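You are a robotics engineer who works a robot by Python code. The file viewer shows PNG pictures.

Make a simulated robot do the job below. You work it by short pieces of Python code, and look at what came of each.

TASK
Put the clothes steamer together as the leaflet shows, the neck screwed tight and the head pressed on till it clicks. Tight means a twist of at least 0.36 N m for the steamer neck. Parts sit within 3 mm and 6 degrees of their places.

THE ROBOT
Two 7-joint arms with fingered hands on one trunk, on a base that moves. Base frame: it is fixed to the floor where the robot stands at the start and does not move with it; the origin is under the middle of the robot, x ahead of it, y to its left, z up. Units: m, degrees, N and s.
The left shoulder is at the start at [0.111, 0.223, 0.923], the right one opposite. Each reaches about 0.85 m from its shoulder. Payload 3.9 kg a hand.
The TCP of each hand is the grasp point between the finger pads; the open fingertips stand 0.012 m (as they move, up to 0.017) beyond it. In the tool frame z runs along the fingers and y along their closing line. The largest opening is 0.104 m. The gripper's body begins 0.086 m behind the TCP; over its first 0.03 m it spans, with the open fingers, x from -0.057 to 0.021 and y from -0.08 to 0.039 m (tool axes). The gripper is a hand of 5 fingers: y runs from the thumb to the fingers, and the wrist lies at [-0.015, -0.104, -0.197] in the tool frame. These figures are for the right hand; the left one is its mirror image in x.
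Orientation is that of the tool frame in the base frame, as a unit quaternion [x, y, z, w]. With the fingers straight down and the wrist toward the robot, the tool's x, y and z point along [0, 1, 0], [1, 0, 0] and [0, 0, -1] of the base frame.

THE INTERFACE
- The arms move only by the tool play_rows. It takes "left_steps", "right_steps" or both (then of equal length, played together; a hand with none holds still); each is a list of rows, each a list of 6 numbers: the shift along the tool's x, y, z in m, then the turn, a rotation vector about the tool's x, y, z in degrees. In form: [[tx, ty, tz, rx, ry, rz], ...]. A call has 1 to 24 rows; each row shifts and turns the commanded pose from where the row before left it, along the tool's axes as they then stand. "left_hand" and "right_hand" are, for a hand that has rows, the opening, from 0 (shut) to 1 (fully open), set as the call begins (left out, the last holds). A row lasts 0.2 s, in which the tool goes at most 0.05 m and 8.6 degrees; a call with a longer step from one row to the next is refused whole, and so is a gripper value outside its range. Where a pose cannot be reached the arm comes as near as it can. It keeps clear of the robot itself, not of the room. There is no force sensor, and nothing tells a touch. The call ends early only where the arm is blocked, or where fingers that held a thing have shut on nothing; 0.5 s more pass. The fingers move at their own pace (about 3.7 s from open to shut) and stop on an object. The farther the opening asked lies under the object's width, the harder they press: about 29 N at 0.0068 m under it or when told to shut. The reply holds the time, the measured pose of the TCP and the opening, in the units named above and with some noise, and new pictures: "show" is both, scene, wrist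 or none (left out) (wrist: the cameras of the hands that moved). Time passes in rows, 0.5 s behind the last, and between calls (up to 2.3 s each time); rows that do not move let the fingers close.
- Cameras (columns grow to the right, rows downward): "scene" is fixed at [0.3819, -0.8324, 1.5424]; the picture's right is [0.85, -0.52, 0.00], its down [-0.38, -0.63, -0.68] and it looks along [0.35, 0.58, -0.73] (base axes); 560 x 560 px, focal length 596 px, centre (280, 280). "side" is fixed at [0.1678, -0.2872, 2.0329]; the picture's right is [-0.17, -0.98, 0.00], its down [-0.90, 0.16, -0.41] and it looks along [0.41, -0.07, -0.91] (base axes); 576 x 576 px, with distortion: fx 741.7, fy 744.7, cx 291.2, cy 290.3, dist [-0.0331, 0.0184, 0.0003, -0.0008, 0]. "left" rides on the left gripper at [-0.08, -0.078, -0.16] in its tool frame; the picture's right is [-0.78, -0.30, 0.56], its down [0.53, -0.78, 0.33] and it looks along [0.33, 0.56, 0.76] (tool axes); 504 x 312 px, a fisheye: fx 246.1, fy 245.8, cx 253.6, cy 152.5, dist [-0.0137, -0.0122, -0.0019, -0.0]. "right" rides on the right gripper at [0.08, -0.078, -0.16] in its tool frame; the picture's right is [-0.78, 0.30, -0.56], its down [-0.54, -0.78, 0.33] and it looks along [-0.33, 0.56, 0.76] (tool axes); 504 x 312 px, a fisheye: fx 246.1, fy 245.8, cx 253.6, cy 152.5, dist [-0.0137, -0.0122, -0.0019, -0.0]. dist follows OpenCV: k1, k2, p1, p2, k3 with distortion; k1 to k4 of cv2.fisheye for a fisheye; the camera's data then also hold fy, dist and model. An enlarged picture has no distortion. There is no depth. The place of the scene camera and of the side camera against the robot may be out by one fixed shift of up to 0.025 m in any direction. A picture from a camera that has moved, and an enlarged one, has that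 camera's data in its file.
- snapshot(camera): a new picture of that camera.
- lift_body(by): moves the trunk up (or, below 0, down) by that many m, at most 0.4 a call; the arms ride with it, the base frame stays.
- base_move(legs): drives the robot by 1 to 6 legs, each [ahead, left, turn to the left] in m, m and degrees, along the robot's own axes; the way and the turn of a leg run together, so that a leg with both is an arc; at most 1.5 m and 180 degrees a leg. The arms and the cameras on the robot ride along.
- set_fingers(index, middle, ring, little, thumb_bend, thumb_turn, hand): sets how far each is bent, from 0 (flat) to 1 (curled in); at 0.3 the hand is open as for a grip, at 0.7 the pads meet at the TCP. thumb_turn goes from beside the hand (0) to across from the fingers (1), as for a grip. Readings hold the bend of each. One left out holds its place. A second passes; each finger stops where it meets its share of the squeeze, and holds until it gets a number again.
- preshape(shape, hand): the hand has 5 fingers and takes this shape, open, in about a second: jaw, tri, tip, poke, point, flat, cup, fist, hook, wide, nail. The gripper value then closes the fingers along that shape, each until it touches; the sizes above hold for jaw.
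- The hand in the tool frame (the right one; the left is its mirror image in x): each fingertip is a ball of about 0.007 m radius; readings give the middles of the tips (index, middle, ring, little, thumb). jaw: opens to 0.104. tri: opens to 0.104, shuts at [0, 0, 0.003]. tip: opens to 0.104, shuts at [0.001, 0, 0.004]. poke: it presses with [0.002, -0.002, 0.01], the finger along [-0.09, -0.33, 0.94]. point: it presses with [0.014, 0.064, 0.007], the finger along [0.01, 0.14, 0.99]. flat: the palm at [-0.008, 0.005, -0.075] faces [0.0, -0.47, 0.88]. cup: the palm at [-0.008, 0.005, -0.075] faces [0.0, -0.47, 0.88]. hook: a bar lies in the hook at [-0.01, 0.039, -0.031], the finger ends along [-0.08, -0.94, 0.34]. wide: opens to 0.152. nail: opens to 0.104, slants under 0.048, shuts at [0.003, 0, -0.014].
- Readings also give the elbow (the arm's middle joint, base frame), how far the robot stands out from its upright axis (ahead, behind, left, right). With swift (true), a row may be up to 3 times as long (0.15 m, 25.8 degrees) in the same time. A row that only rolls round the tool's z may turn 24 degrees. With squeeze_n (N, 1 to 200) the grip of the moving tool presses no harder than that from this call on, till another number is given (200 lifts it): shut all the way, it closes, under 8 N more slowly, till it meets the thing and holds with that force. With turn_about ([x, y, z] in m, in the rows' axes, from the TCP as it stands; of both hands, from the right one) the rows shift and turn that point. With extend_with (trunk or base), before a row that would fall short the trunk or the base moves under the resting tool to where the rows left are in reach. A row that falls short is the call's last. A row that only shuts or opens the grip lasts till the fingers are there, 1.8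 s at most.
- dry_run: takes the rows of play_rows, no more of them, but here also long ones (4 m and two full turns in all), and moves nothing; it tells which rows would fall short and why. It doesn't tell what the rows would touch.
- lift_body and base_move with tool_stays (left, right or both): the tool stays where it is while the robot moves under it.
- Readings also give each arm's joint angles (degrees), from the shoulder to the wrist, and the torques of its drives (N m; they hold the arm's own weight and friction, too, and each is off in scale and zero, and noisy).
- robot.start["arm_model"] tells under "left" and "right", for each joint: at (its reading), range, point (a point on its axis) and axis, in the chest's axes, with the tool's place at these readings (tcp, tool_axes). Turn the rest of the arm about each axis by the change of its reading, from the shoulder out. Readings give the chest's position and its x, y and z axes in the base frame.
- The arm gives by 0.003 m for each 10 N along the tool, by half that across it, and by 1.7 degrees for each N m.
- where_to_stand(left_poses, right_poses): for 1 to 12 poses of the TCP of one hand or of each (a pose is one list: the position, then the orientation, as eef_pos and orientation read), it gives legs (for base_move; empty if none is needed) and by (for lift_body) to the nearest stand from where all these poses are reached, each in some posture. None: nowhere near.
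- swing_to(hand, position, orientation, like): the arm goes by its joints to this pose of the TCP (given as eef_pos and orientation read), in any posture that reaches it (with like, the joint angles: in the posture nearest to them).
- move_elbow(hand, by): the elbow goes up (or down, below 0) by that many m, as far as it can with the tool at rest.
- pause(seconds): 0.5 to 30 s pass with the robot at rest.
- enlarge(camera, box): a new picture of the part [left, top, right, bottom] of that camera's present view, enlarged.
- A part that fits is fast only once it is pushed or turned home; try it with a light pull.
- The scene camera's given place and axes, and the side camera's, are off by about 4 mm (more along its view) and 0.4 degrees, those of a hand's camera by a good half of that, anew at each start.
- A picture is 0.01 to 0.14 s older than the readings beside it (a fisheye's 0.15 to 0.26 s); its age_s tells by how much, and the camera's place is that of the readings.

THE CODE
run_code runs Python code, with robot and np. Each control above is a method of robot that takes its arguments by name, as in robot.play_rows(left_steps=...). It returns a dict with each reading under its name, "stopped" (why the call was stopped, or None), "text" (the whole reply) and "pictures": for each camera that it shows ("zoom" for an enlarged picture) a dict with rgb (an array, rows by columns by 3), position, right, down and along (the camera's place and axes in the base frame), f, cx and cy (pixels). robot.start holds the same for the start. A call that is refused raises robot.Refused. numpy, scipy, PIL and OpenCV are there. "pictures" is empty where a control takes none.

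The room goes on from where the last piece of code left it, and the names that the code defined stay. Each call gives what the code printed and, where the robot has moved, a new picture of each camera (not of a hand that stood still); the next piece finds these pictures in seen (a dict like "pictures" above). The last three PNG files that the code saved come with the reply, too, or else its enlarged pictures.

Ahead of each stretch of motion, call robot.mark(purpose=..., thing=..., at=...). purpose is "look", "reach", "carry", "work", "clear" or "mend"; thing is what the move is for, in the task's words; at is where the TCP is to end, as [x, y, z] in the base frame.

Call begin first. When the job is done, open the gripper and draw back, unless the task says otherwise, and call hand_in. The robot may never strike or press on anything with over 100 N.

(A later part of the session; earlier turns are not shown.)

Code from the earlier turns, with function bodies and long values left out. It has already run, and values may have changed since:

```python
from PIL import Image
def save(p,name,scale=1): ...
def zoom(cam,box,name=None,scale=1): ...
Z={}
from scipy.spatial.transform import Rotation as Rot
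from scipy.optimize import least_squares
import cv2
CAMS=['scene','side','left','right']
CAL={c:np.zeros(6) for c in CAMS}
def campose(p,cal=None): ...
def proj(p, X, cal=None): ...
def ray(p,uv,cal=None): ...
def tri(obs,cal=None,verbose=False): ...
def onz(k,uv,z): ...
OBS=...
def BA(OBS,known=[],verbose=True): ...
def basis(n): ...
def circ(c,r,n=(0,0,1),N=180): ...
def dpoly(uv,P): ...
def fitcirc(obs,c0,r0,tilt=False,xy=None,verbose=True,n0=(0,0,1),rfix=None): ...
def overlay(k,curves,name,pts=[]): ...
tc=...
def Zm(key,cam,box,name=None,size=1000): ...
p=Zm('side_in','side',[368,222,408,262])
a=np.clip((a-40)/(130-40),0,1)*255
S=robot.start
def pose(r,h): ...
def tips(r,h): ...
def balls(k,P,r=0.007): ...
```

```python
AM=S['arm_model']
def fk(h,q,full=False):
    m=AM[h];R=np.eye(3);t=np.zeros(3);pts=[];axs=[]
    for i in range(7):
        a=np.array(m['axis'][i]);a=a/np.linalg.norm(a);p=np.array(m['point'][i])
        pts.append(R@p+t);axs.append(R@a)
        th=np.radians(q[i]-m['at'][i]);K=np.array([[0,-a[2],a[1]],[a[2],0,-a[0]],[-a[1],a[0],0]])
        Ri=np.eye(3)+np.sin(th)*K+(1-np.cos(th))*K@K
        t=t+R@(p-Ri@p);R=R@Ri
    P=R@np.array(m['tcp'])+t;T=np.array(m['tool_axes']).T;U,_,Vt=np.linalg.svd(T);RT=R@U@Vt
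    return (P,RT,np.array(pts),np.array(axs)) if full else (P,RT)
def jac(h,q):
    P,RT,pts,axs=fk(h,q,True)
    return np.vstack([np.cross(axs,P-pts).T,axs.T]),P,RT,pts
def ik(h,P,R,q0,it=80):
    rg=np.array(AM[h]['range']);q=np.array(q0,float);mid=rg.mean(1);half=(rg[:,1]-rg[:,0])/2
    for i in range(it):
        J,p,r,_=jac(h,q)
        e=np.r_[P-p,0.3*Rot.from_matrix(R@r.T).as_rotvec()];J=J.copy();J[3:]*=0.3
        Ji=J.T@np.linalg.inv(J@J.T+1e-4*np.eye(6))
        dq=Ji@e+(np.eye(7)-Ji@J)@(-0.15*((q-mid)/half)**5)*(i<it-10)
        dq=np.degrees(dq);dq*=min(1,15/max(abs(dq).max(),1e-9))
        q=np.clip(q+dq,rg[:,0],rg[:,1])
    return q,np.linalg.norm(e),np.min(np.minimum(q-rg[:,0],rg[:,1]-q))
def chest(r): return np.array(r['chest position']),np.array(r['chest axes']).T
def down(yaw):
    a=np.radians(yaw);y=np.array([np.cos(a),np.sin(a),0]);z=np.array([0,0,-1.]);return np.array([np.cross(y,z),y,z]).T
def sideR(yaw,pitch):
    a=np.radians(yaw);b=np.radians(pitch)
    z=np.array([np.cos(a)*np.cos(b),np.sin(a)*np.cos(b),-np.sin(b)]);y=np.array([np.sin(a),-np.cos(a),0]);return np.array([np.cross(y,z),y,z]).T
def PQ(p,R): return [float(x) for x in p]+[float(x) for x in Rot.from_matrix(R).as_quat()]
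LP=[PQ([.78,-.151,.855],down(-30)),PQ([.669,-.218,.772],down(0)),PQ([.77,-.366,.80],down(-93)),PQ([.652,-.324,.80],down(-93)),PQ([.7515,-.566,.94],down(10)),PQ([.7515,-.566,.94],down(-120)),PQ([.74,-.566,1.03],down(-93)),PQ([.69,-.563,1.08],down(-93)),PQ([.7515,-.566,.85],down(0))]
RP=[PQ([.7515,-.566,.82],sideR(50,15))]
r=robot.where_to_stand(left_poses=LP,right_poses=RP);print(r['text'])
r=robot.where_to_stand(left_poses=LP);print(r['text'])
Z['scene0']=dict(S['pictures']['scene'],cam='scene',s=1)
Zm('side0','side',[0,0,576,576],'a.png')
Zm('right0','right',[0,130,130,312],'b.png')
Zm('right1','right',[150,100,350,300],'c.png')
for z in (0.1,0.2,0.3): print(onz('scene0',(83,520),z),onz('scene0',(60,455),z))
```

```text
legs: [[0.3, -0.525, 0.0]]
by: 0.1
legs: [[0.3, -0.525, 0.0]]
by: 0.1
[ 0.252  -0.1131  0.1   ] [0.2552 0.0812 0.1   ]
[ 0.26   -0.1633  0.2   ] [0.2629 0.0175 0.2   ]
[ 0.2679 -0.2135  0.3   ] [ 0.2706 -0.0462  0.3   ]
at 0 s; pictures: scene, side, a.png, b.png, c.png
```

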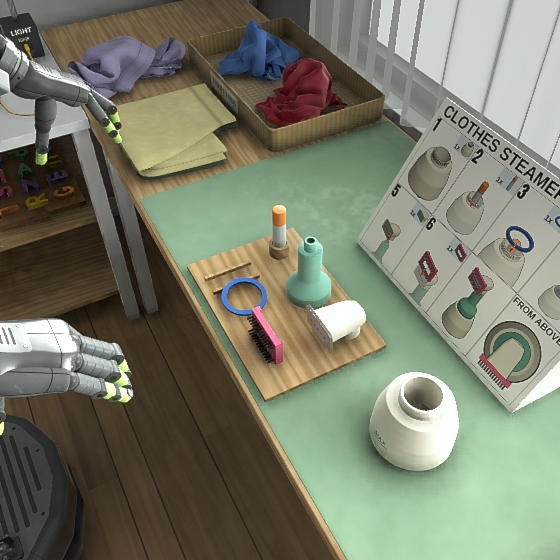

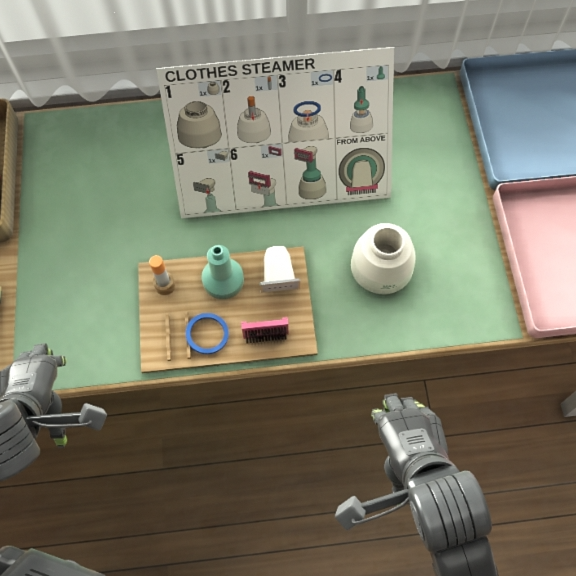

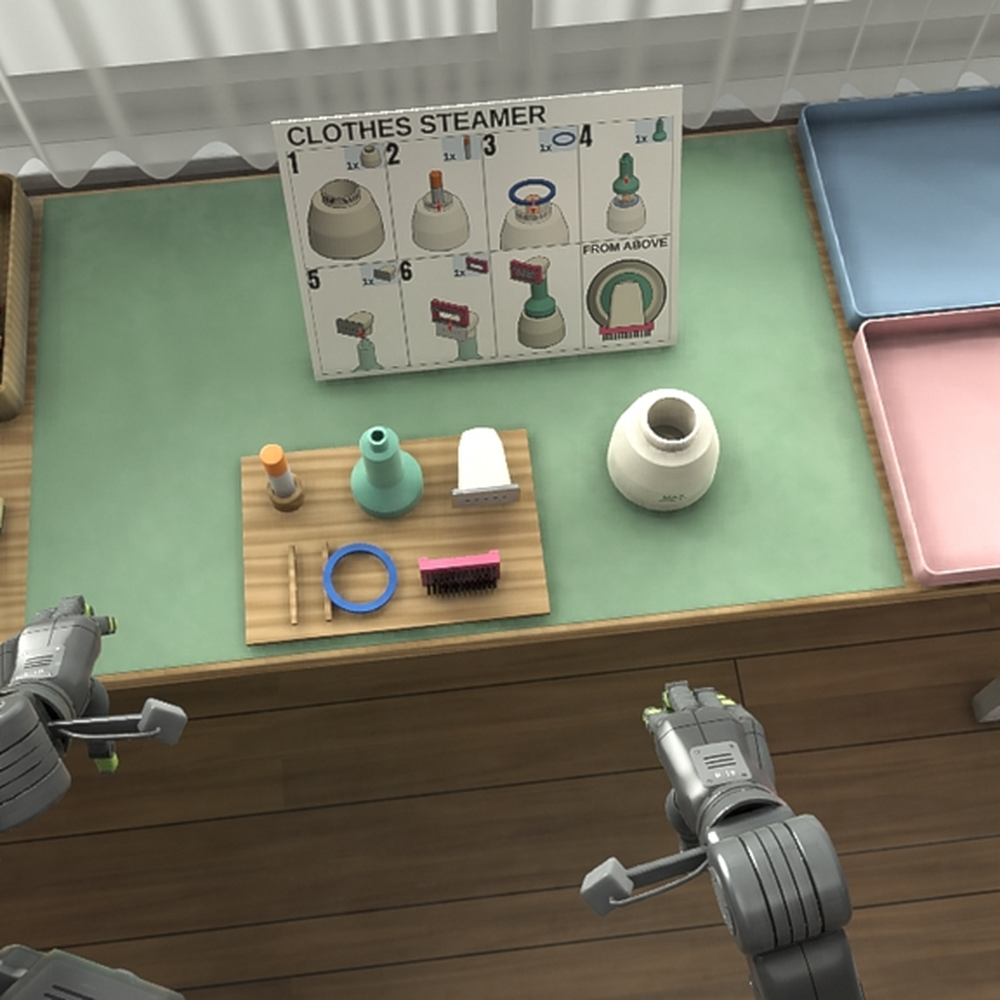

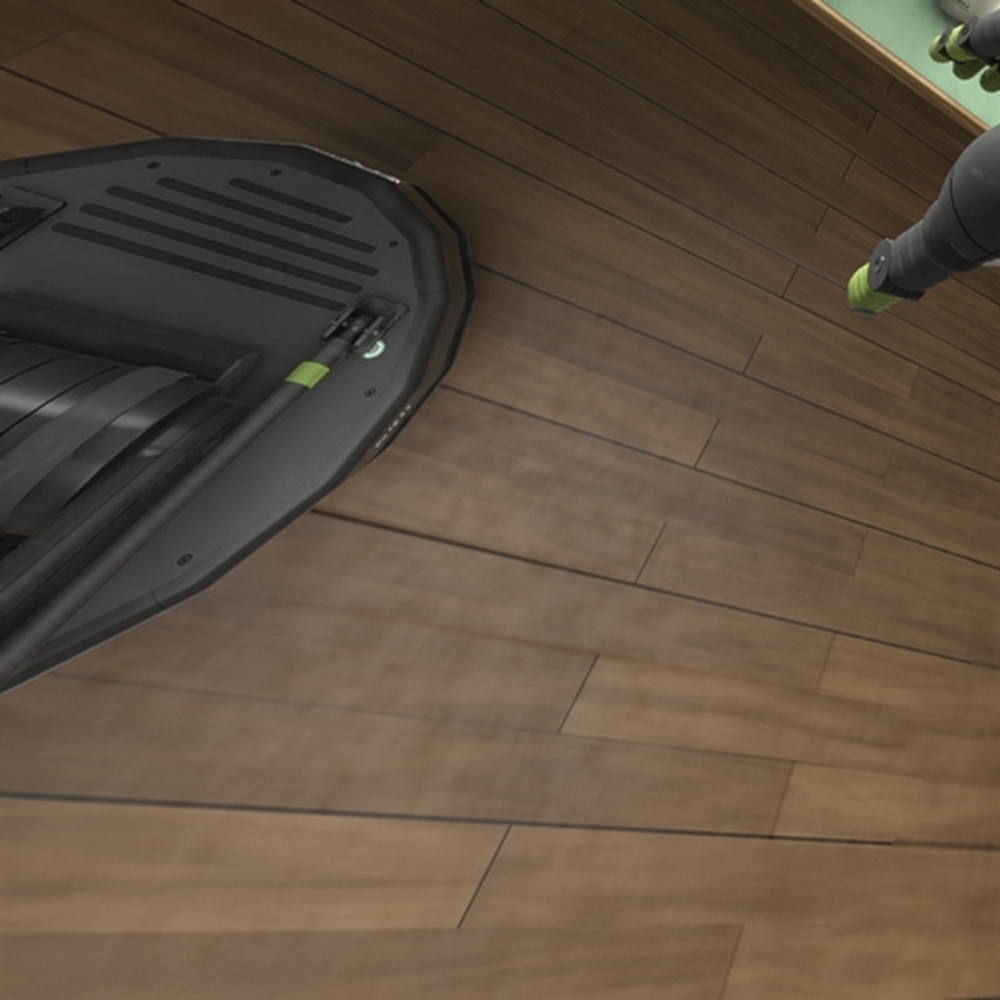

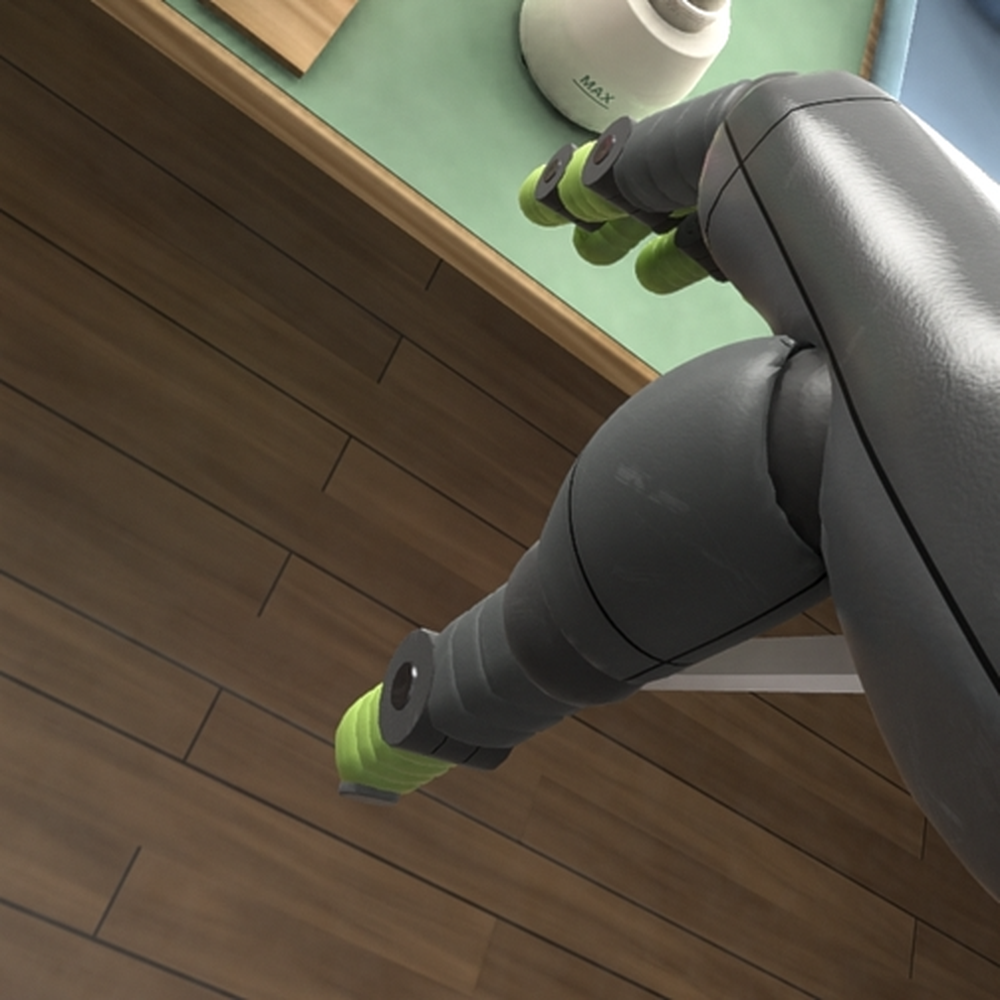

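```python
Zm('side_rh','side',[360,390,460,490],'a.png')
Zm('side_lh','side',[0,335,100,435],'b.png')
rs=[robot.snapshot(camera='left') for i in range(6)]
print(rs[0].keys())
for r in rs: print(r['pictures']['left']['position'],r.get('left_eef_pos'),r.get('left_orientation'),r.get('left_joint torques'),r.get('time_s'))
for uv in [(0,1000),(1000,1000),(500,1000),(1000,500)]: print(onz('right0',uv,0))
print('leg',onz('side0',(980,712),0))
print('tray',onz('side0',(920,575),0.79),onz('side0',(860,325),0.79),'edge',onz('side0',(700,617),0.755))
print('leaf',onz('side0',(315,380),0.756),onz('side0',(676,343),0.756))
```

```text
dict_keys(['stopped', 'text', 'taken', 'pictures'])
[ 0.4269 -0.0892  1.1774] None None None None
[ 0.4269 -0.0892  1.1774] None None None None
[ 0.4269 -0.0892  1.1774] None None None None
[ 0.4269 -0.0892  1.1774] None None None None
[ 0.4269 -0.0892  1.1774] None None None None
[ 0.4269 -0.0892  1.1774] None None None None
[-0.5272 -0.2928  0.    ]
[-0.6608 -1.7777  0.    ]
[-0.5728 -0.7999  0.    ]
[ 0.0644 -1.5686  0.    ]
leg [ 0.5744 -1.1442  0.    ]
tray [ 0.5624 -0.7988  0.79  ] [ 0.8711 -0.8246  0.79  ] edge [ 0.5678 -0.5682  0.755 ]
leaf [ 0.9268 -0.1963  0.756 ] [ 0.9038 -0.6195  0.756 ]
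at 0 s; pictures: a.png, b.png
```

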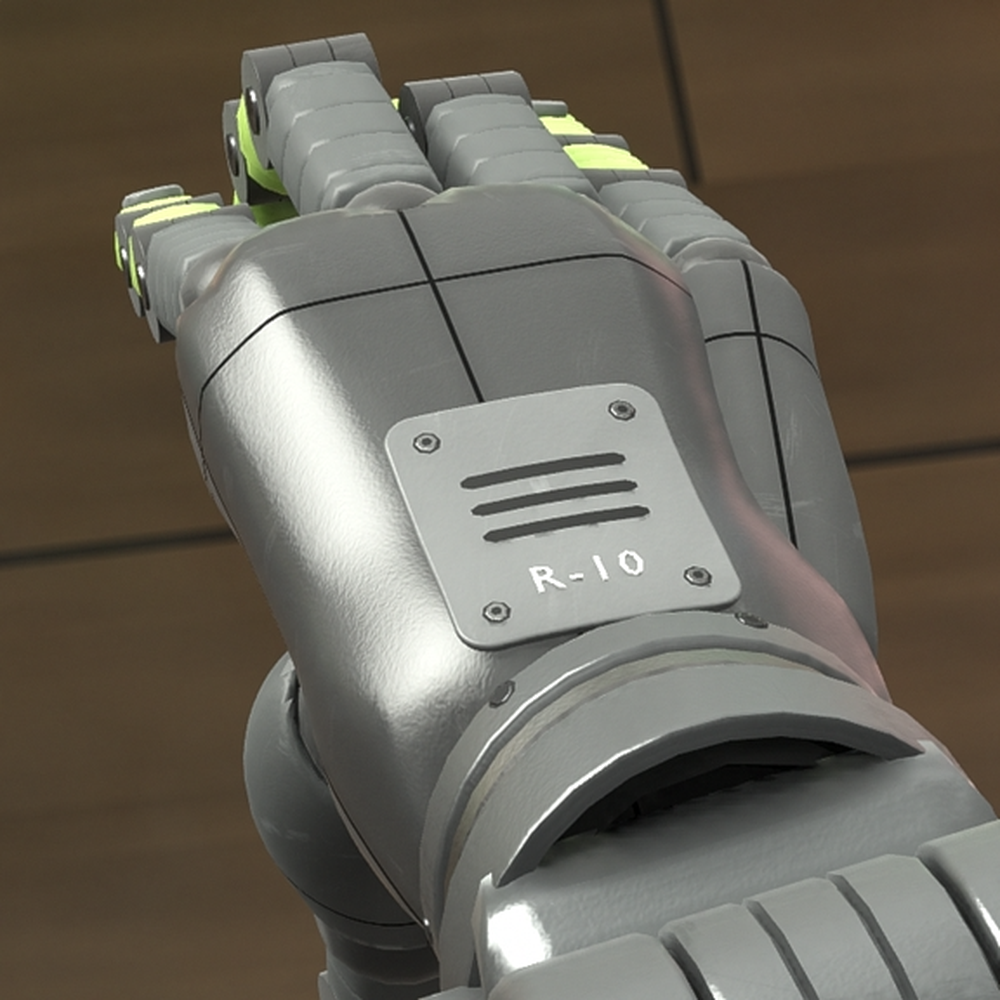

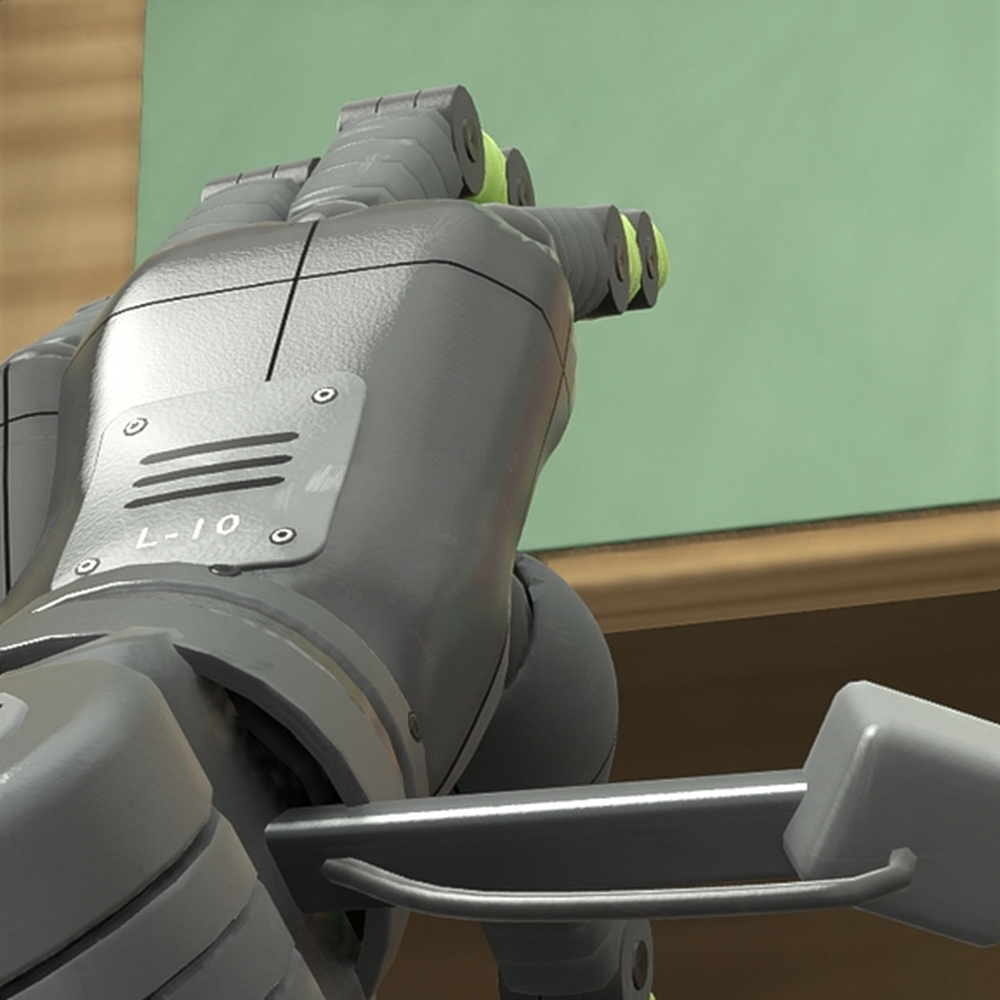

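```python
LOG=[]
def camnom(p):
    R=np.array([p['right'],p['down'],p['along']]).T;U,_,Vt=np.linalg.svd(R);return np.array(p['position']),U@Vt
def record(r):
    st={k:v for k,v in r.items() if k not in('pictures','arm_model')}
    for h in('left','right'):
        st[h+'_cam']=camnom(robot.snapshot(camera=h)['pictures'][h])
    LOG.append(st);return st
record(S)
MIR=np.diag([-1.,1,1])
def mount():
    ts=[];Rs=[]
    for st in LOG:
        for h in('left','right'):
            p,R=pose(st,h);t,Rc=st[h+'_cam'];tt=R.T@(t-p);RR=R.T@Rc
            if h=='left': tt=MIR@tt;RR=MIR@RR@MIR
            ts.append(tt);Rs.append(RR)
    return np.mean(ts,0),Rot.from_matrix(Rs).mean().as_matrix(),np.array(ts),Rs
mt,mR,ts,Rs=mount();print(ts,np.degrees(Rot.from_matrix(Rs[0].T@Rs[1]).as_rotvec()))
MT=np.array([.08,-.078,-.16]);MR=mR
def tool(st,h):
    t,Rc=st[h+'_cam'];a,B=(MT,MR) if h=='right' else (MIR@MT,MIR@MR@MIR)
    R=Rc@B.T;return t-R@a,R
for k in Z: Z[k]['st']=0
def Zm(key,cam,box,name=None,size=1000):
    p=zoom(cam,[float(b) for b in box]);p['cam']=cam;p['s']=size/p['rgb'].shape[1];p['st']=len(LOG)-1;Z[key]=p
    if name: overlay(key,[],name)
    return p
TOBS={
'sI':[('right','side_rh',(426.5,441.5)),('right','scene_rh',(119.5,173)),('left','side_lh',(324,395)),('left','scene_lh',(360.5,175))],
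'sL':[('right','side_rh',(622,410)),('right','scene_rh',(171.5,308)),('left','side_lh',(135,426)),('left','scene_lh',(320,115))],
'sI2':[('right','side_rh',(496,611)),('left','side_lh',(282,535)),('left','scene_lh',(180,109))],
'xT':[('right','side_rh',(432,281)),('right','scene_rh',(357,221)),('left','side_lh',(296.5,279))],
'xS':[('left','side_lh',(564,371)),('left','scene_lh',(507.5,384)),('left','left_f',(193,153)),('right','right1',(744,166)),('right','right_b',(803,921))],
}
def t2w(st,h,X):
    p,R=tool(LOG[st],h);return p+R@(X if h=='right' else MIR@X)
def BA2(verbose=True):
    names=list(OBS);tn=list(TOBS)
    x0=np.concatenate([CAL[c] for c in CAMS]+[tri(OBS[n]) for n in names]+[np.array([0,0,-.08]) for n in tn])
    def unpack(x): return {c:x[6*i:6*i+6] for i,c in enumerate(CAMS)},x[24:].reshape(-1,3)
    def sg(k,X):
        t,R=campose(Z[k]);return np.hypot(1.2,0.00015*Z[k]['f']*Z[k]['s']/abs((X-t)@R[:,2]))
    def res(x):
        cal,P=unpack(x); r=[]
        for n,X in zip(names,P):
            for k,uv in OBS[n]: r+=list((proj(Z[k],X,cal)-np.array(uv))/sg(k,X))
        for n,X in zip(tn,P[len(names):]):
            for h,k,uv in TOBS[n]:
                W=t2w(Z[k]['st'],h,X);r+=list((proj(Z[k],W,cal)-np.array(uv))/sg(k,W))
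        for c in CAMS:
            st,sr=(0.015,0.4) if c in('scene','side') else (0.002,0.22)
            r+=list(cal[c][:3]/st)+list(np.degrees(cal[c][3:])/sr)
        return np.array(r)
    s=least_squares(res,x0,x_scale=0.01,max_nfev=12)
    cal,P=unpack(s.x)
    C=np.linalg.inv(s.jac.T@s.jac); sd=np.sqrt(np.diag(C))
    for i,c in enumerate(CAMS):
        k=[k for k in Z if Z[k]['cam']==c][0]
        print(c,'dt world',(campose(Z[k],cal)[0]-Z[k]['position'])*1000,'dr',np.degrees(cal[c][3:]),'sd',sd[6*i:6*i+3]*1000)
    if verbose:
        for i,(n,X) in enumerate(zip(names+tn,P)):
            if n in OBS: e=[np.linalg.norm(proj(Z[k],X,cal)-np.array(uv)) for k,uv in OBS[n]]
            else: e=[np.linalg.norm(proj(Z[k],t2w(Z[k]['st'],h,X),cal)-np.array(uv)) for h,k,uv in TOBS[n]]
            print(n,X,'sd',np.round(sd[24+3*i:27+3*i]*1000,1),np.round(e,1))
    return cal,dict(zip(names+tn,P))
cal,PT=BA2();CAL.update(cal)
overlay('left_f',balls('left_f',tips(S,'left')),'b.png')
overlay('scene_lh',balls('scene_lh',tips(S,'left')),'c.png')
```

```text
[[ 0.0805 -0.0779 -0.1582]
 [ 0.0782 -0.0804 -0.1594]] [-0.002   0.0187  0.0661]
scene dt world [-10.683   -7.5192   3.767 ] dr [ 0.1881 -0.2461  0.0822] sd [3.1744 1.4209 2.9191]
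side dt world [-12.8212  -3.819   15.3779] dr [ 0.0824 -0.3422 -0.093 ] sd [1.6021 2.9991 4.1617]
left dt world [-0.234   2.2602 -1.7929] dr [ 0.1452 -0.0154  0.2332] sd [1.1122 1.2408 1.4985]
right dt world [0.5698 0.3686 1.5759] dr [ 0.1156 -0.0285 -0.0525] sd [1.1292 1.3245 1.426 ]
bFL [ 0.8424 -0.1016  0.76  ] sd [2.7 1.3 2.7] [0.4 1.  0.5 1.3]
bNL [ 0.6203 -0.0881  0.7598] sd [2.  1.1 2.6] [0.8 0.6 1.  0.6]
bFR [ 0.8224 -0.4245  0.7598] sd [3.1 0.8 2.8] [0.5 1.7 1.6]
bNR [ 0.6001 -0.4102  0.7595] sd [2.3 0.9 2.7] [1.4 1.4 0.7]
h1 [ 0.7273 -0.343   0.7988] sd [2.6 0.6 2.6] [0.3 0.5 0.4 0.7]
h3 [ 0.7261 -0.3631  0.7987] sd [2.6 0.6 2.6] [0.2 0.6 0.5 0.5]
h5 [ 0.7248 -0.3832  0.7987] sd [2.6 0.6 2.6] [0.3 0.4 0.3 0.4]
neckhole [ 0.7764 -0.2601  0.8844] sd [2.6 0.6 2.3] [0.5 0.5 0.6 0.3]
brL [ 0.6521 -0.281   0.8106] sd [2.2 0.5 2.4] [2.  1.1 1.3 1.1]
brR [ 0.6466 -0.3645  0.8111] sd [2.3 0.6 2.5] [0.4 4.7 1.  4.5]
maxL [ 0.6979 -0.5492  0.7852] sd [2.7 1.3 2.6] [0.4 0.4 0.5 0.9]
maxR [ 0.6964 -0.5793  0.7853] sd [2.8 1.4 2.7] [0.9 0.5 0.7]
railF [ 0.7231 -0.1439  0.7679] sd [2.4 1.  2.6] [0.1 0.3 0.3 0.3]
railN [ 0.6326 -0.1383  0.7678] sd [2.1 0.9 2.6] [1.1 0.5 0.6 0.8]
sI [-0.0034  0.0029 -0.1122] sd [1.2 1.6 1.5] [1.  0.4 0.2 1. ]
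sL [-0.0279  0.0029 -0.112 ] sd [1.3 1.6 1.5] [1.1 0.2 0.3 1.1]
sI2 [-0.0033 -0.0222 -0.1309] sd [1.2 1.5 1.5] [0.7 0.5 0.4]
xT [-0.0118  0.0262 -0.096 ] sd [1.2 1.6 1.6] [0.9 0.5 1. ]
xS [ 0.0193  0.0128 -0.0814] sd [1.1 1.6 1.6] [1.5 0.6 0.6 2.7 4.9]
at 0 s; pictures: b.png, c.png
```

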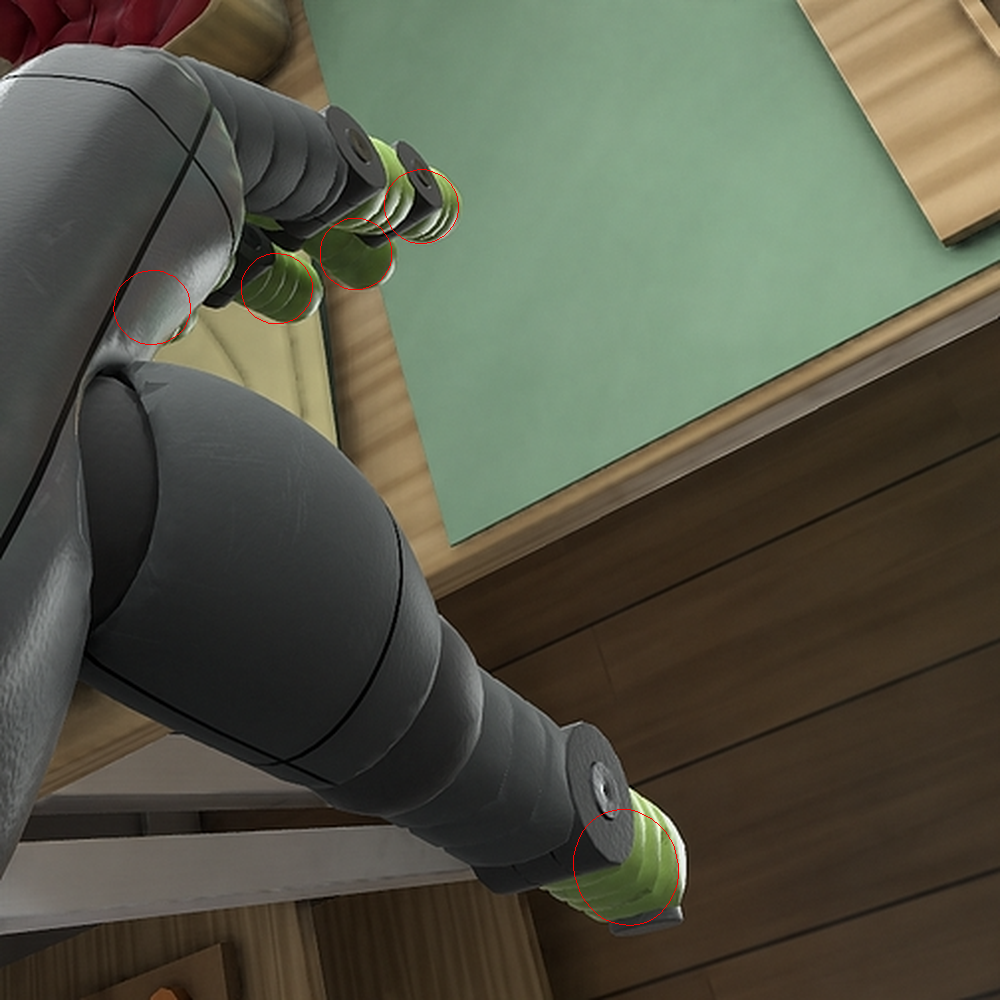

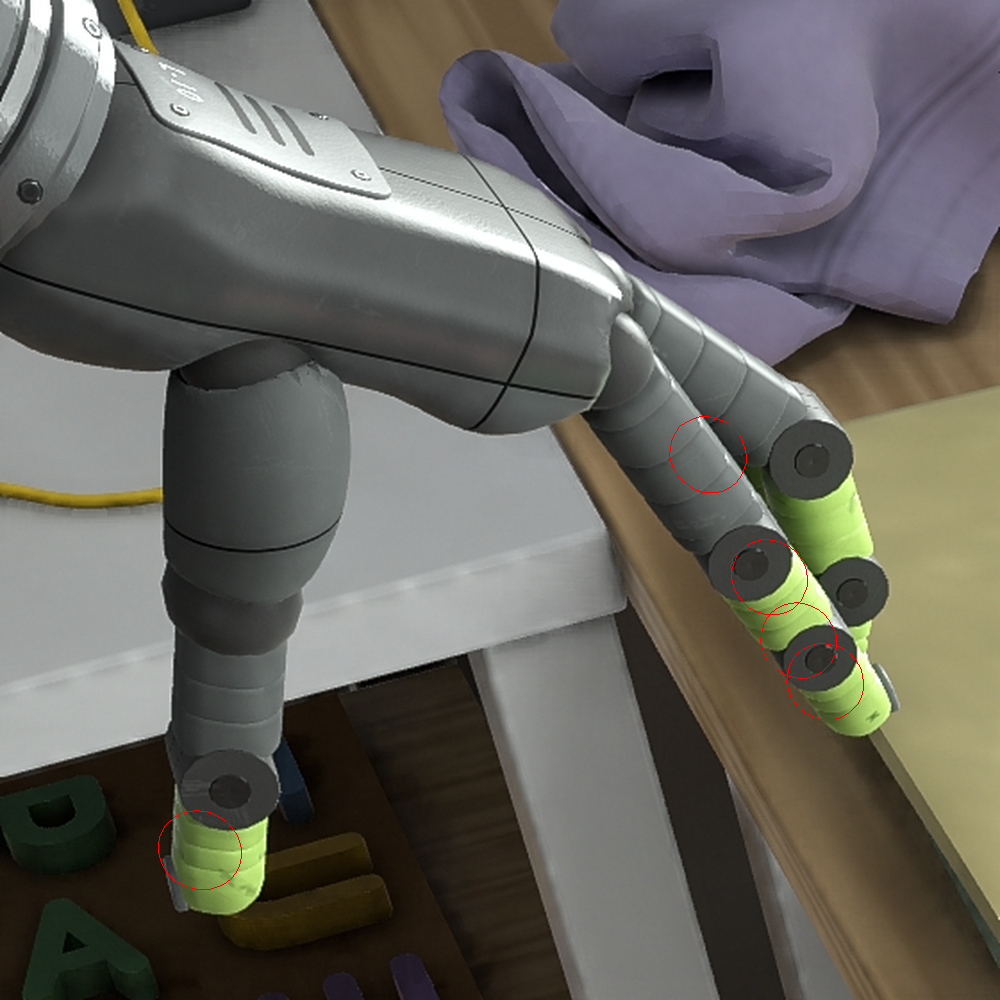

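```python
robot.mark(purpose='reach',thing='steamer parts on the table',at=[0.783,-0.149,0.90])
r=robot.lift_body(by=0.2,tool_stays='both');print(r['text']);st=record(r)
print(mount()[2])
for h in('left','right'): print(h,tool(LOG[0],h)[0],tool(st,h)[0])
```

```text
time_s: 3.6
left_eef_pos: [0.5015, -0.0089, 1.0188]
left_orientation: [0.707, 0.707, 0.0, -0.001]
left_finger_gap: 0.1038
left_shape: jaw
left_bend: [0.3, 0.3, 0.3, 0.3, 0.3, 0.97]
left_fingertips: [[-0.006, 0.0576, 0.0034], [0.0112, 0.0585, 0.0043], [0.0283, 0.0598, 0.0001], [0.0432, 0.0573, -0.0195], [-0.0002, -0.0588, 0.0023]]
left_joint angles: [97.6, 17.8, -83.9, 100.4, 58.9, -91.1, 80.5]
left_joint torques: [16.31, 0.52, 7.38, -0.67, -0.81, 0.12, 0.02]
left_elbow: [0.3413, 0.3014, 1.1787]
right_eef_pos: [0.3426, -0.4519, 1.0428]
right_orientation: [0.706, 0.708, 0.0, -0.002]
right_finger_gap: 0.1037
right_shape: jaw
right_bend: [0.3, 0.3, 0.3, 0.3, 0.3, 0.97]
right_fingertips: [[0.0063, 0.0584, 0.0033], [-0.0113, 0.0587, 0.0049], [-0.0278, 0.0589, 0.0], [-0.0426, 0.0566, -0.019], [-0.0001, -0.059, 0.0023]]
right_joint angles: [56.8, 113.0, -45.8, 123.6, 95.2, -55.5, 19.5]
right_joint torques: [2.72, 8.02, 6.88, -1.22, -0.27, 0.68, -0.02]
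right_elbow: [-0.0586, -0.5306, 1.2299]
trunk travel left (down, up): [-0.27, 0.121]
robot x, y, heading: [0.004, 0.0009, -0.1]
stands out: [0.579, 0.385, 0.36, 0.602]
chest position: [-0.0137, -0.0032, 1.1558]
chest axes: [[0.9985, 0.0001, -0.0553], [0.0, 1.0, 0.0019], [0.0553, -0.0019, 0.9985]]
[[ 0.0805 -0.0779 -0.1582]
 [ 0.0782 -0.0804 -0.1594]
 [ 0.0796 -0.0754 -0.1592]
 [ 0.0802 -0.0794 -0.1597]]
left [ 0.5047 -0.009   1.0174] [ 0.5039 -0.0084  1.018 ]
right [ 0.3406 -0.4536  1.0433] [ 0.341  -0.4517  1.0425]
at 4 s; pictures: scene, side
```

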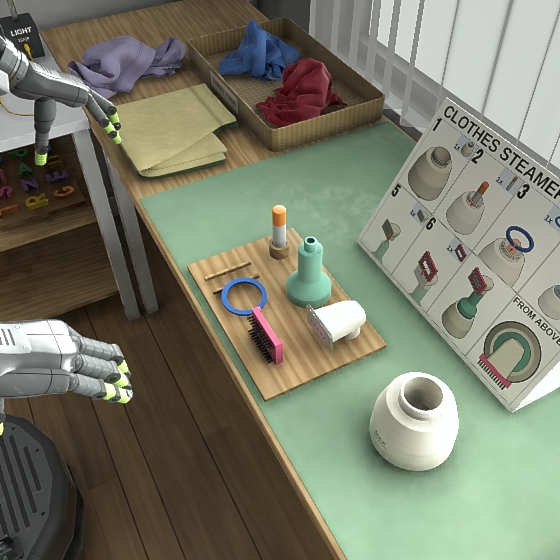

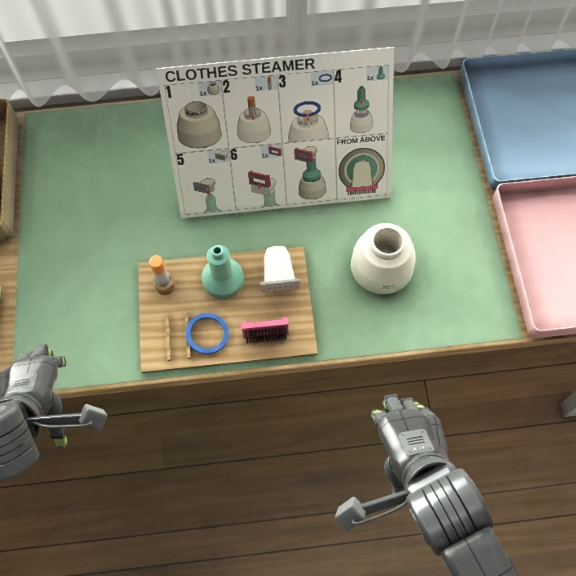

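```python
import time
def match(k0,uv,k1,uv1=None,w=18,srch=45):
    a=Z[k0];b=Z[k1];uv1=uv if uv1 is None else uv1
    A=cv2.resize(a['rgb'],None,fx=a['s'],fy=a['s'],interpolation=cv2.INTER_CUBIC);B=cv2.resize(b['rgb'],None,fx=b['s'],fy=b['s'],interpolation=cv2.INTER_CUBIC)
    T=cv2.getRectSubPix(A,(2*w+1,2*w+1),(uv[0]-.5,uv[1]-.5));I=cv2.getRectSubPix(B,(2*(w+srch)+1,)*2,(uv1[0]-.5,uv1[1]-.5))
    m=cv2.matchTemplate(I,T,cv2.TM_CCOEFF_NORMED);j,i=np.unravel_index(m.argmax(),m.shape)
    return np.array(uv1)+[i-srch,j-srch],m.max()
Zm('side_rh1','side',[360,390,460,490]);Zm('side_lh1','side',[0,335,100,435]);Zm('scene_rh1','scene',[0,300,150,450]);Zm('scene_lh1','scene',[15,55,135,175])
for h in('left','right'):
    o0=[(k,uv) for hh,k,uv in TOBS['sI'] if hh==h];o1=[(k+'1',match(k,uv,k+'1')[0]) for k,uv in o0]
    print(h,'seen move',1000*(tri(o1)-tri(o0)),'by cam pose',1000*(t2w(1,h,PT['sI'])-t2w(0,h,PT['sI'])))
cp,cR=chest(st);cp=cp-[0.004,0.0009,0]
def ikw(h,p,R,b,q0):
    Rb=Rot.from_euler('z',b[2],degrees=True).as_matrix();c=np.array([b[0],b[1],0])+Rb@cp;C=Rb@cR
    return ik(h,C.T@(np.array(p)-c),C.T@R,q0,40)
LPs=[('cart',[.783,-.149,.855],down(0)),('ring',[.672,-.217,.772],down(0)),('neck',[.776,-.26,.85],down(30)),('head',[.77,-.366,.80],down(-93)),('brush',[.655,-.324,.80],down(-93)),('headon',[.745,-.566,1.03],down(-93)),('brushon',[.695,-.563,1.08],down(-93)),('ringon',[.755,-.566,.85],down(0))]+[('s%d'%a,[.755,-.566,.94],down(a)) for a in(90,60,30,0,-60,-120,-150,-180)]
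for b in [(0.3,-0.55,0),(0.33,-0.6,0),(0.35,-0.55,-4),(0.33,-0.5,-10)]:
    print(b);o=[]
    for n,p,R in LPs:
        q,e,m=ikw('left',p,R,b,[70,30,-70,80,50,-60,60]);o.append('%s e%.0f m%.0f el%.0f'%(n,e*1000,m,q[3]))
    print(' | '.join(o))
    for yaw in(30,50,70): print('  R',yaw,ikw('right',[.755,-.566,.82],sideR(yaw,15),b,[20,20,0,80,0,0,0]))
```

```text
left seen move [-0.903  -0.3459 -0.4806] by cam pose [-0.5905  0.4673  0.5591]
right seen move [-0.6617  0.0151 -0.9685] by cam pose [ 0.6999  1.7006 -0.8463]
(0.3, -0.55, 0)
cart e0 m40 el104 | ring e0 m20 el124 | neck e0 m29 el115 | head e0 m46 el83 | brush e0 m36 el108 | headon e0 m39 el91 | brushon e0 m38 el101 | ringon e0 m25 el106 | s90 e0 m7 el69 | s60 e0 m12 el86 | s30 e0 m15 el100 | s0 e0 m24 el109 | s-60 e0 m40 el104 | s-120 e0 m31 el75 | s-150 e0 m15 el59 | s-180 e273 m0 el44
  R 30 (array([-20.4878, -23.    ,  -2.8292, 106.7446,  -7.2313,  -3.1427,  46.073 ]), np.float64(0.1395595137791453), np.float64(0.0))
  R 50 (array([-13.2865, -14.4421, -12.7458, 109.5127,  -0.8525, -18.5087,  64.1286]), np.float64(1.3933725573684479e-16), np.float64(8.557932258566229))
  R 70 (array([ -3.685 ,   4.9014, -15.6522, 107.2328,  38.9992, -26.2938,  44.3959]), np.float64(1.0349466895610275e-16), np.float64(27.901367711343138))
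(0.33, -0.6, 0)
cart e0 m41 el103 | ring e0 m21 el123 | neck e0 m25 el119 | head e0 m46 el88 | brush e0 m34 el110 | headon e0 m39 el102 | brushon e0 m34 el110 | ringon e0 m24 el117 | s90 e0 m3 el86 | s60 e0 m14 el101 | s30 e0 m15 el113 | s0 e0 m23 el121 | s-60 e0 m30 el114 | s-120 e0 m32 el88 | s-150 e0 m17 el75 | s-180 e394 m0 el70
  R 30 (array([-28.1905, -23.    , -11.7392, 104.1178,  34.7656,   6.1132,   2.253 ]), np.float64(0.14715060903335656), np.float64(0.0))
  R 50 (array([-19.5423, -21.4849, -17.3135, 108.8122, -10.2635, -13.8841,  64.8216]), np.float64(4.993164750438825e-16), np.float64(1.5150547516328388))
  R 70 (array([ -7.9785,  -0.7794, -20.4867, 109.1573,  26.8574, -24.528 ,  49.0338]), np.float64(3.014187315032659e-16), np.float64(22.220573683737285))
(0.35, -0.55, -4)
cart e0 m28 el116 | ring e0 m11 el133 | neck e0 m16 el128 | head e0 m45 el99 | brush e0 m23 el121 | headon e0 m37 el107 | brushon e0 m29 el115 | ringon e0 m18 el118 | s90 e5 m0 el85 | s60 e0 m15 el99 | s30 e0 m16 el112 | s0 e0 m20 el121 | s-60 e0 m26 el118 | s-120 e0 m36 el94 | s-150 e0 m21 el81 | s-180 e0 m10 el71
  R 30 (array([-31.5482, -23.    , -11.9865, 109.62  ,  11.908 ,   0.1444,  28.6334]), np.float64(0.11159726041268585), np.float64(0.0))
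  R 50 (array([-21.0639, -14.1451, -17.1673, 113.7766,   3.6984, -16.7214,  57.112 ]), np.float64(2.1680035263570138e-16), np.float64(8.854947920365909))
  R 70 (array([ -9.5448,   5.285 , -19.2862, 112.3117,  38.6681, -26.0444,  42.4471]), np.float64(3.3941167538423524e-16), np.float64(28.28495916952089))
(0.33, -0.5, -10)
cart e0 m22 el122 | ring e0 m7 el137 | neck e0 m15 el129 | head e0 m43 el101 | brush e0 m20 el124 | headon e0 m41 el103 | brushon e0 m33 el111 | ringon e0 m18 el112 | s90 e3 m0 el76 | s60 e0 m13 el91 | s30 e0 m15 el105 | s0 e0 m19 el115 | s-60 e0 m29 el115 | s-120 e0 m37 el90 | s-150 e0 m22 el75 | s-180 e0 m9 el64
  R 30 (array([-23.3311, -23.    , -12.4883, 108.6669, -22.5053,  -8.0115,  69.7801]), np.float64(0.056918146720247614), np.float64(0.0))
  R 50 (array([-13.0718,  -7.1069, -16.8598, 111.234 ,  13.7084, -21.3664,  55.4696]), np.float64(2.147001993939449e-16), np.float64(15.893105502820683))
  R 70 (array([ -1.4337,  10.4302, -20.3889, 106.8085,  51.5615, -28.3499,  36.9874]), np.float64(2.380987123145636e-16), np.float64(33.43018789886415))
at 4 s; pictures: 054_zoom.png, 055_zoom.png, 056_zoom.png
```

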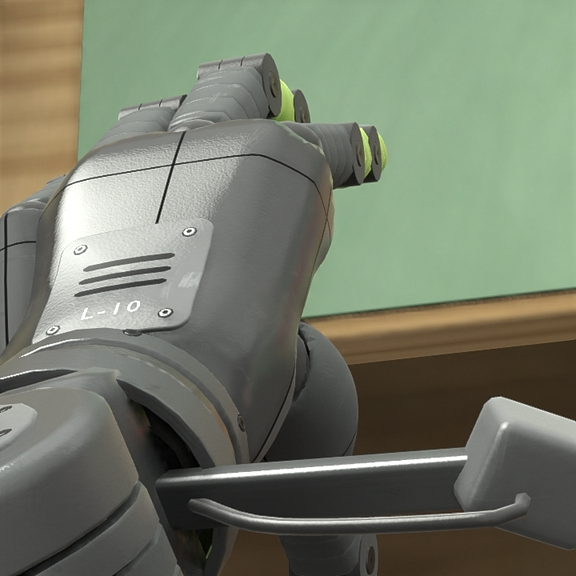

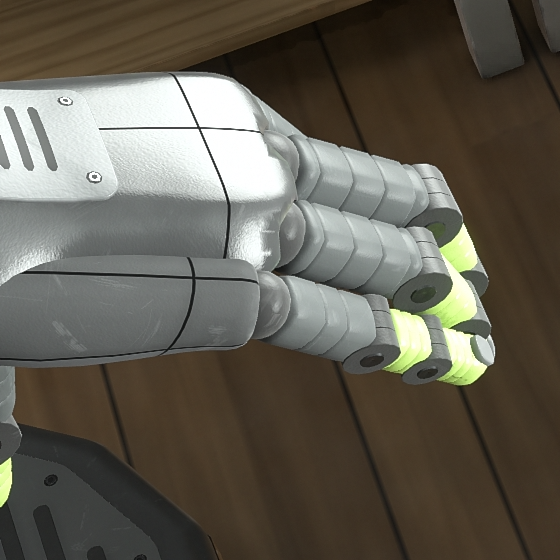

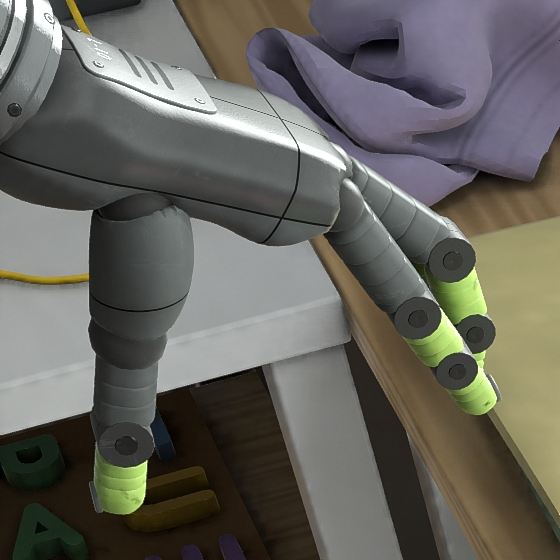

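```python
robot.mark(purpose='reach',thing='steamer tank and parts',at=[0.80,-0.54,1.02])
r=robot.base_move(legs=[[0.296,-0.53,0]]);print(r['text']);st=record(r)
```

```text
time_s: 7.6
left_eef_pos: [0.799, -0.5382, 1.0193]
left_orientation: [0.707, 0.707, 0.0, -0.001]
left_finger_gap: 0.1038
left_shape: jaw
left_bend: [0.3, 0.3, 0.3, 0.3, 0.3, 0.97]
left_fingertips: [[-0.006, 0.0576, 0.0034], [0.0112, 0.0585, 0.0043], [0.0283, 0.0598, 0.0001], [0.0432, 0.0573, -0.0195], [-0.0002, -0.0588, 0.0023]]
left_joint angles: [97.7, 17.8, -83.8, 100.4, 59.0, -91.2, 80.5]
left_joint torques: [15.83, 0.31, 7.17, -0.32, -0.89, 0.18, 0.01]
left_elbow: [0.6391, -0.224, 1.1783]
right_eef_pos: [0.6396, -0.9819, 1.0438]
right_orientation: [0.706, 0.708, 0.0, -0.001]
right_finger_gap: 0.1037
right_shape: jaw
right_bend: [0.3, 0.3, 0.3, 0.3, 0.3, 0.97]
right_fingertips: [[0.0063, 0.0584, 0.0033], [-0.0113, 0.0587, 0.0049], [-0.0278, 0.0589, 0.0], [-0.0426, 0.0566, -0.019], [-0.0001, -0.059, 0.0023]]
right_joint angles: [56.8, 113.0, -45.6, 123.5, 95.3, -55.7, 19.4]
right_joint torques: [1.94, 6.93, 6.83, -1.44, -0.25, 0.65, 0.02]
right_elbow: [0.239, -1.0603, 1.2323]
trunk travel left (down, up): [-0.269, 0.122]
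robot x, y, heading: [0.2939, -0.5321, 0.2]
stands out: [0.579, 0.384, 0.359, 0.602]
chest position: [0.2834, -0.5334, 1.154]
chest axes: [[0.9985, 0.0024, -0.0554], [-0.0023, 1.0, 0.002], [0.0554, -0.0019, 0.9985]]
at 8 s; pictures: scene, right, left, side
```

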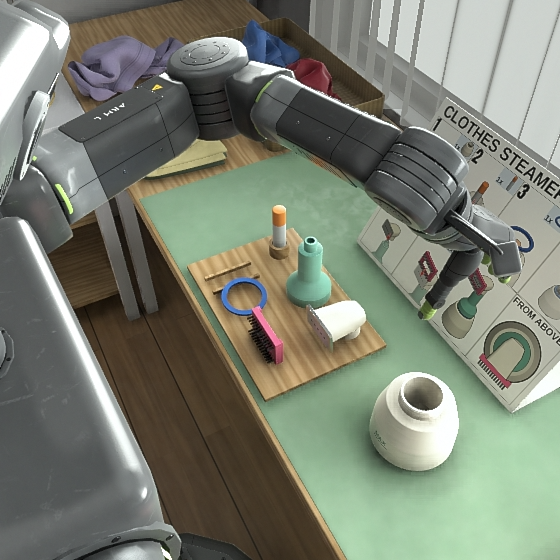

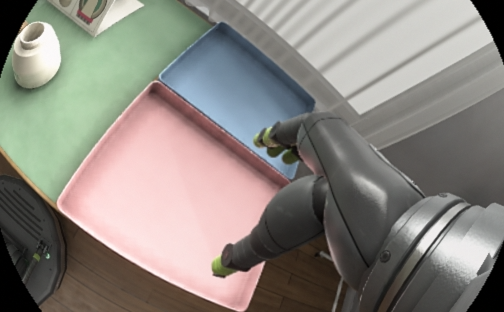

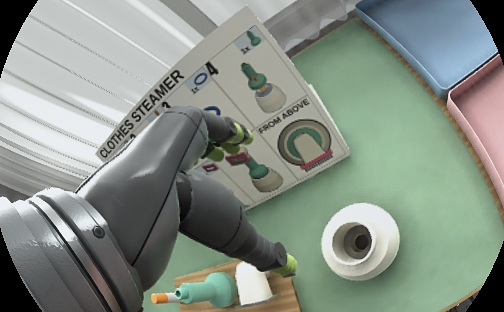

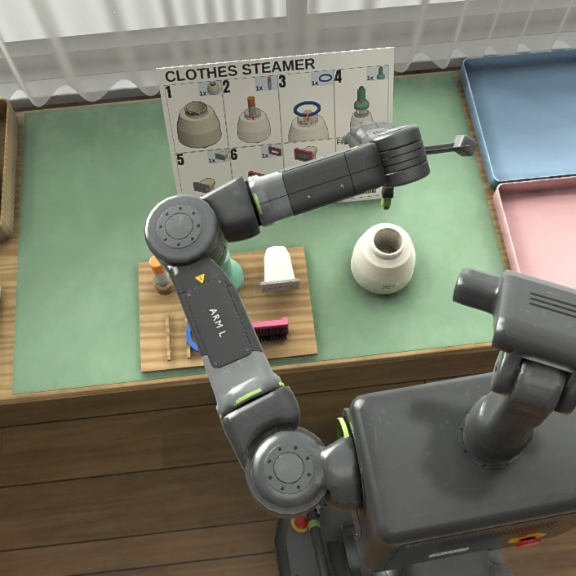

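```python
Zm('left_t2','left',[312,195,408,291],'a.png')
Zm('scene_lh2','scene',[405,200,530,325],'b.png')
Zm('left_n2','left',[145,215,300,312],'c.png')
```

```text
at 8 s; pictures: a.png, b.png, c.png
```

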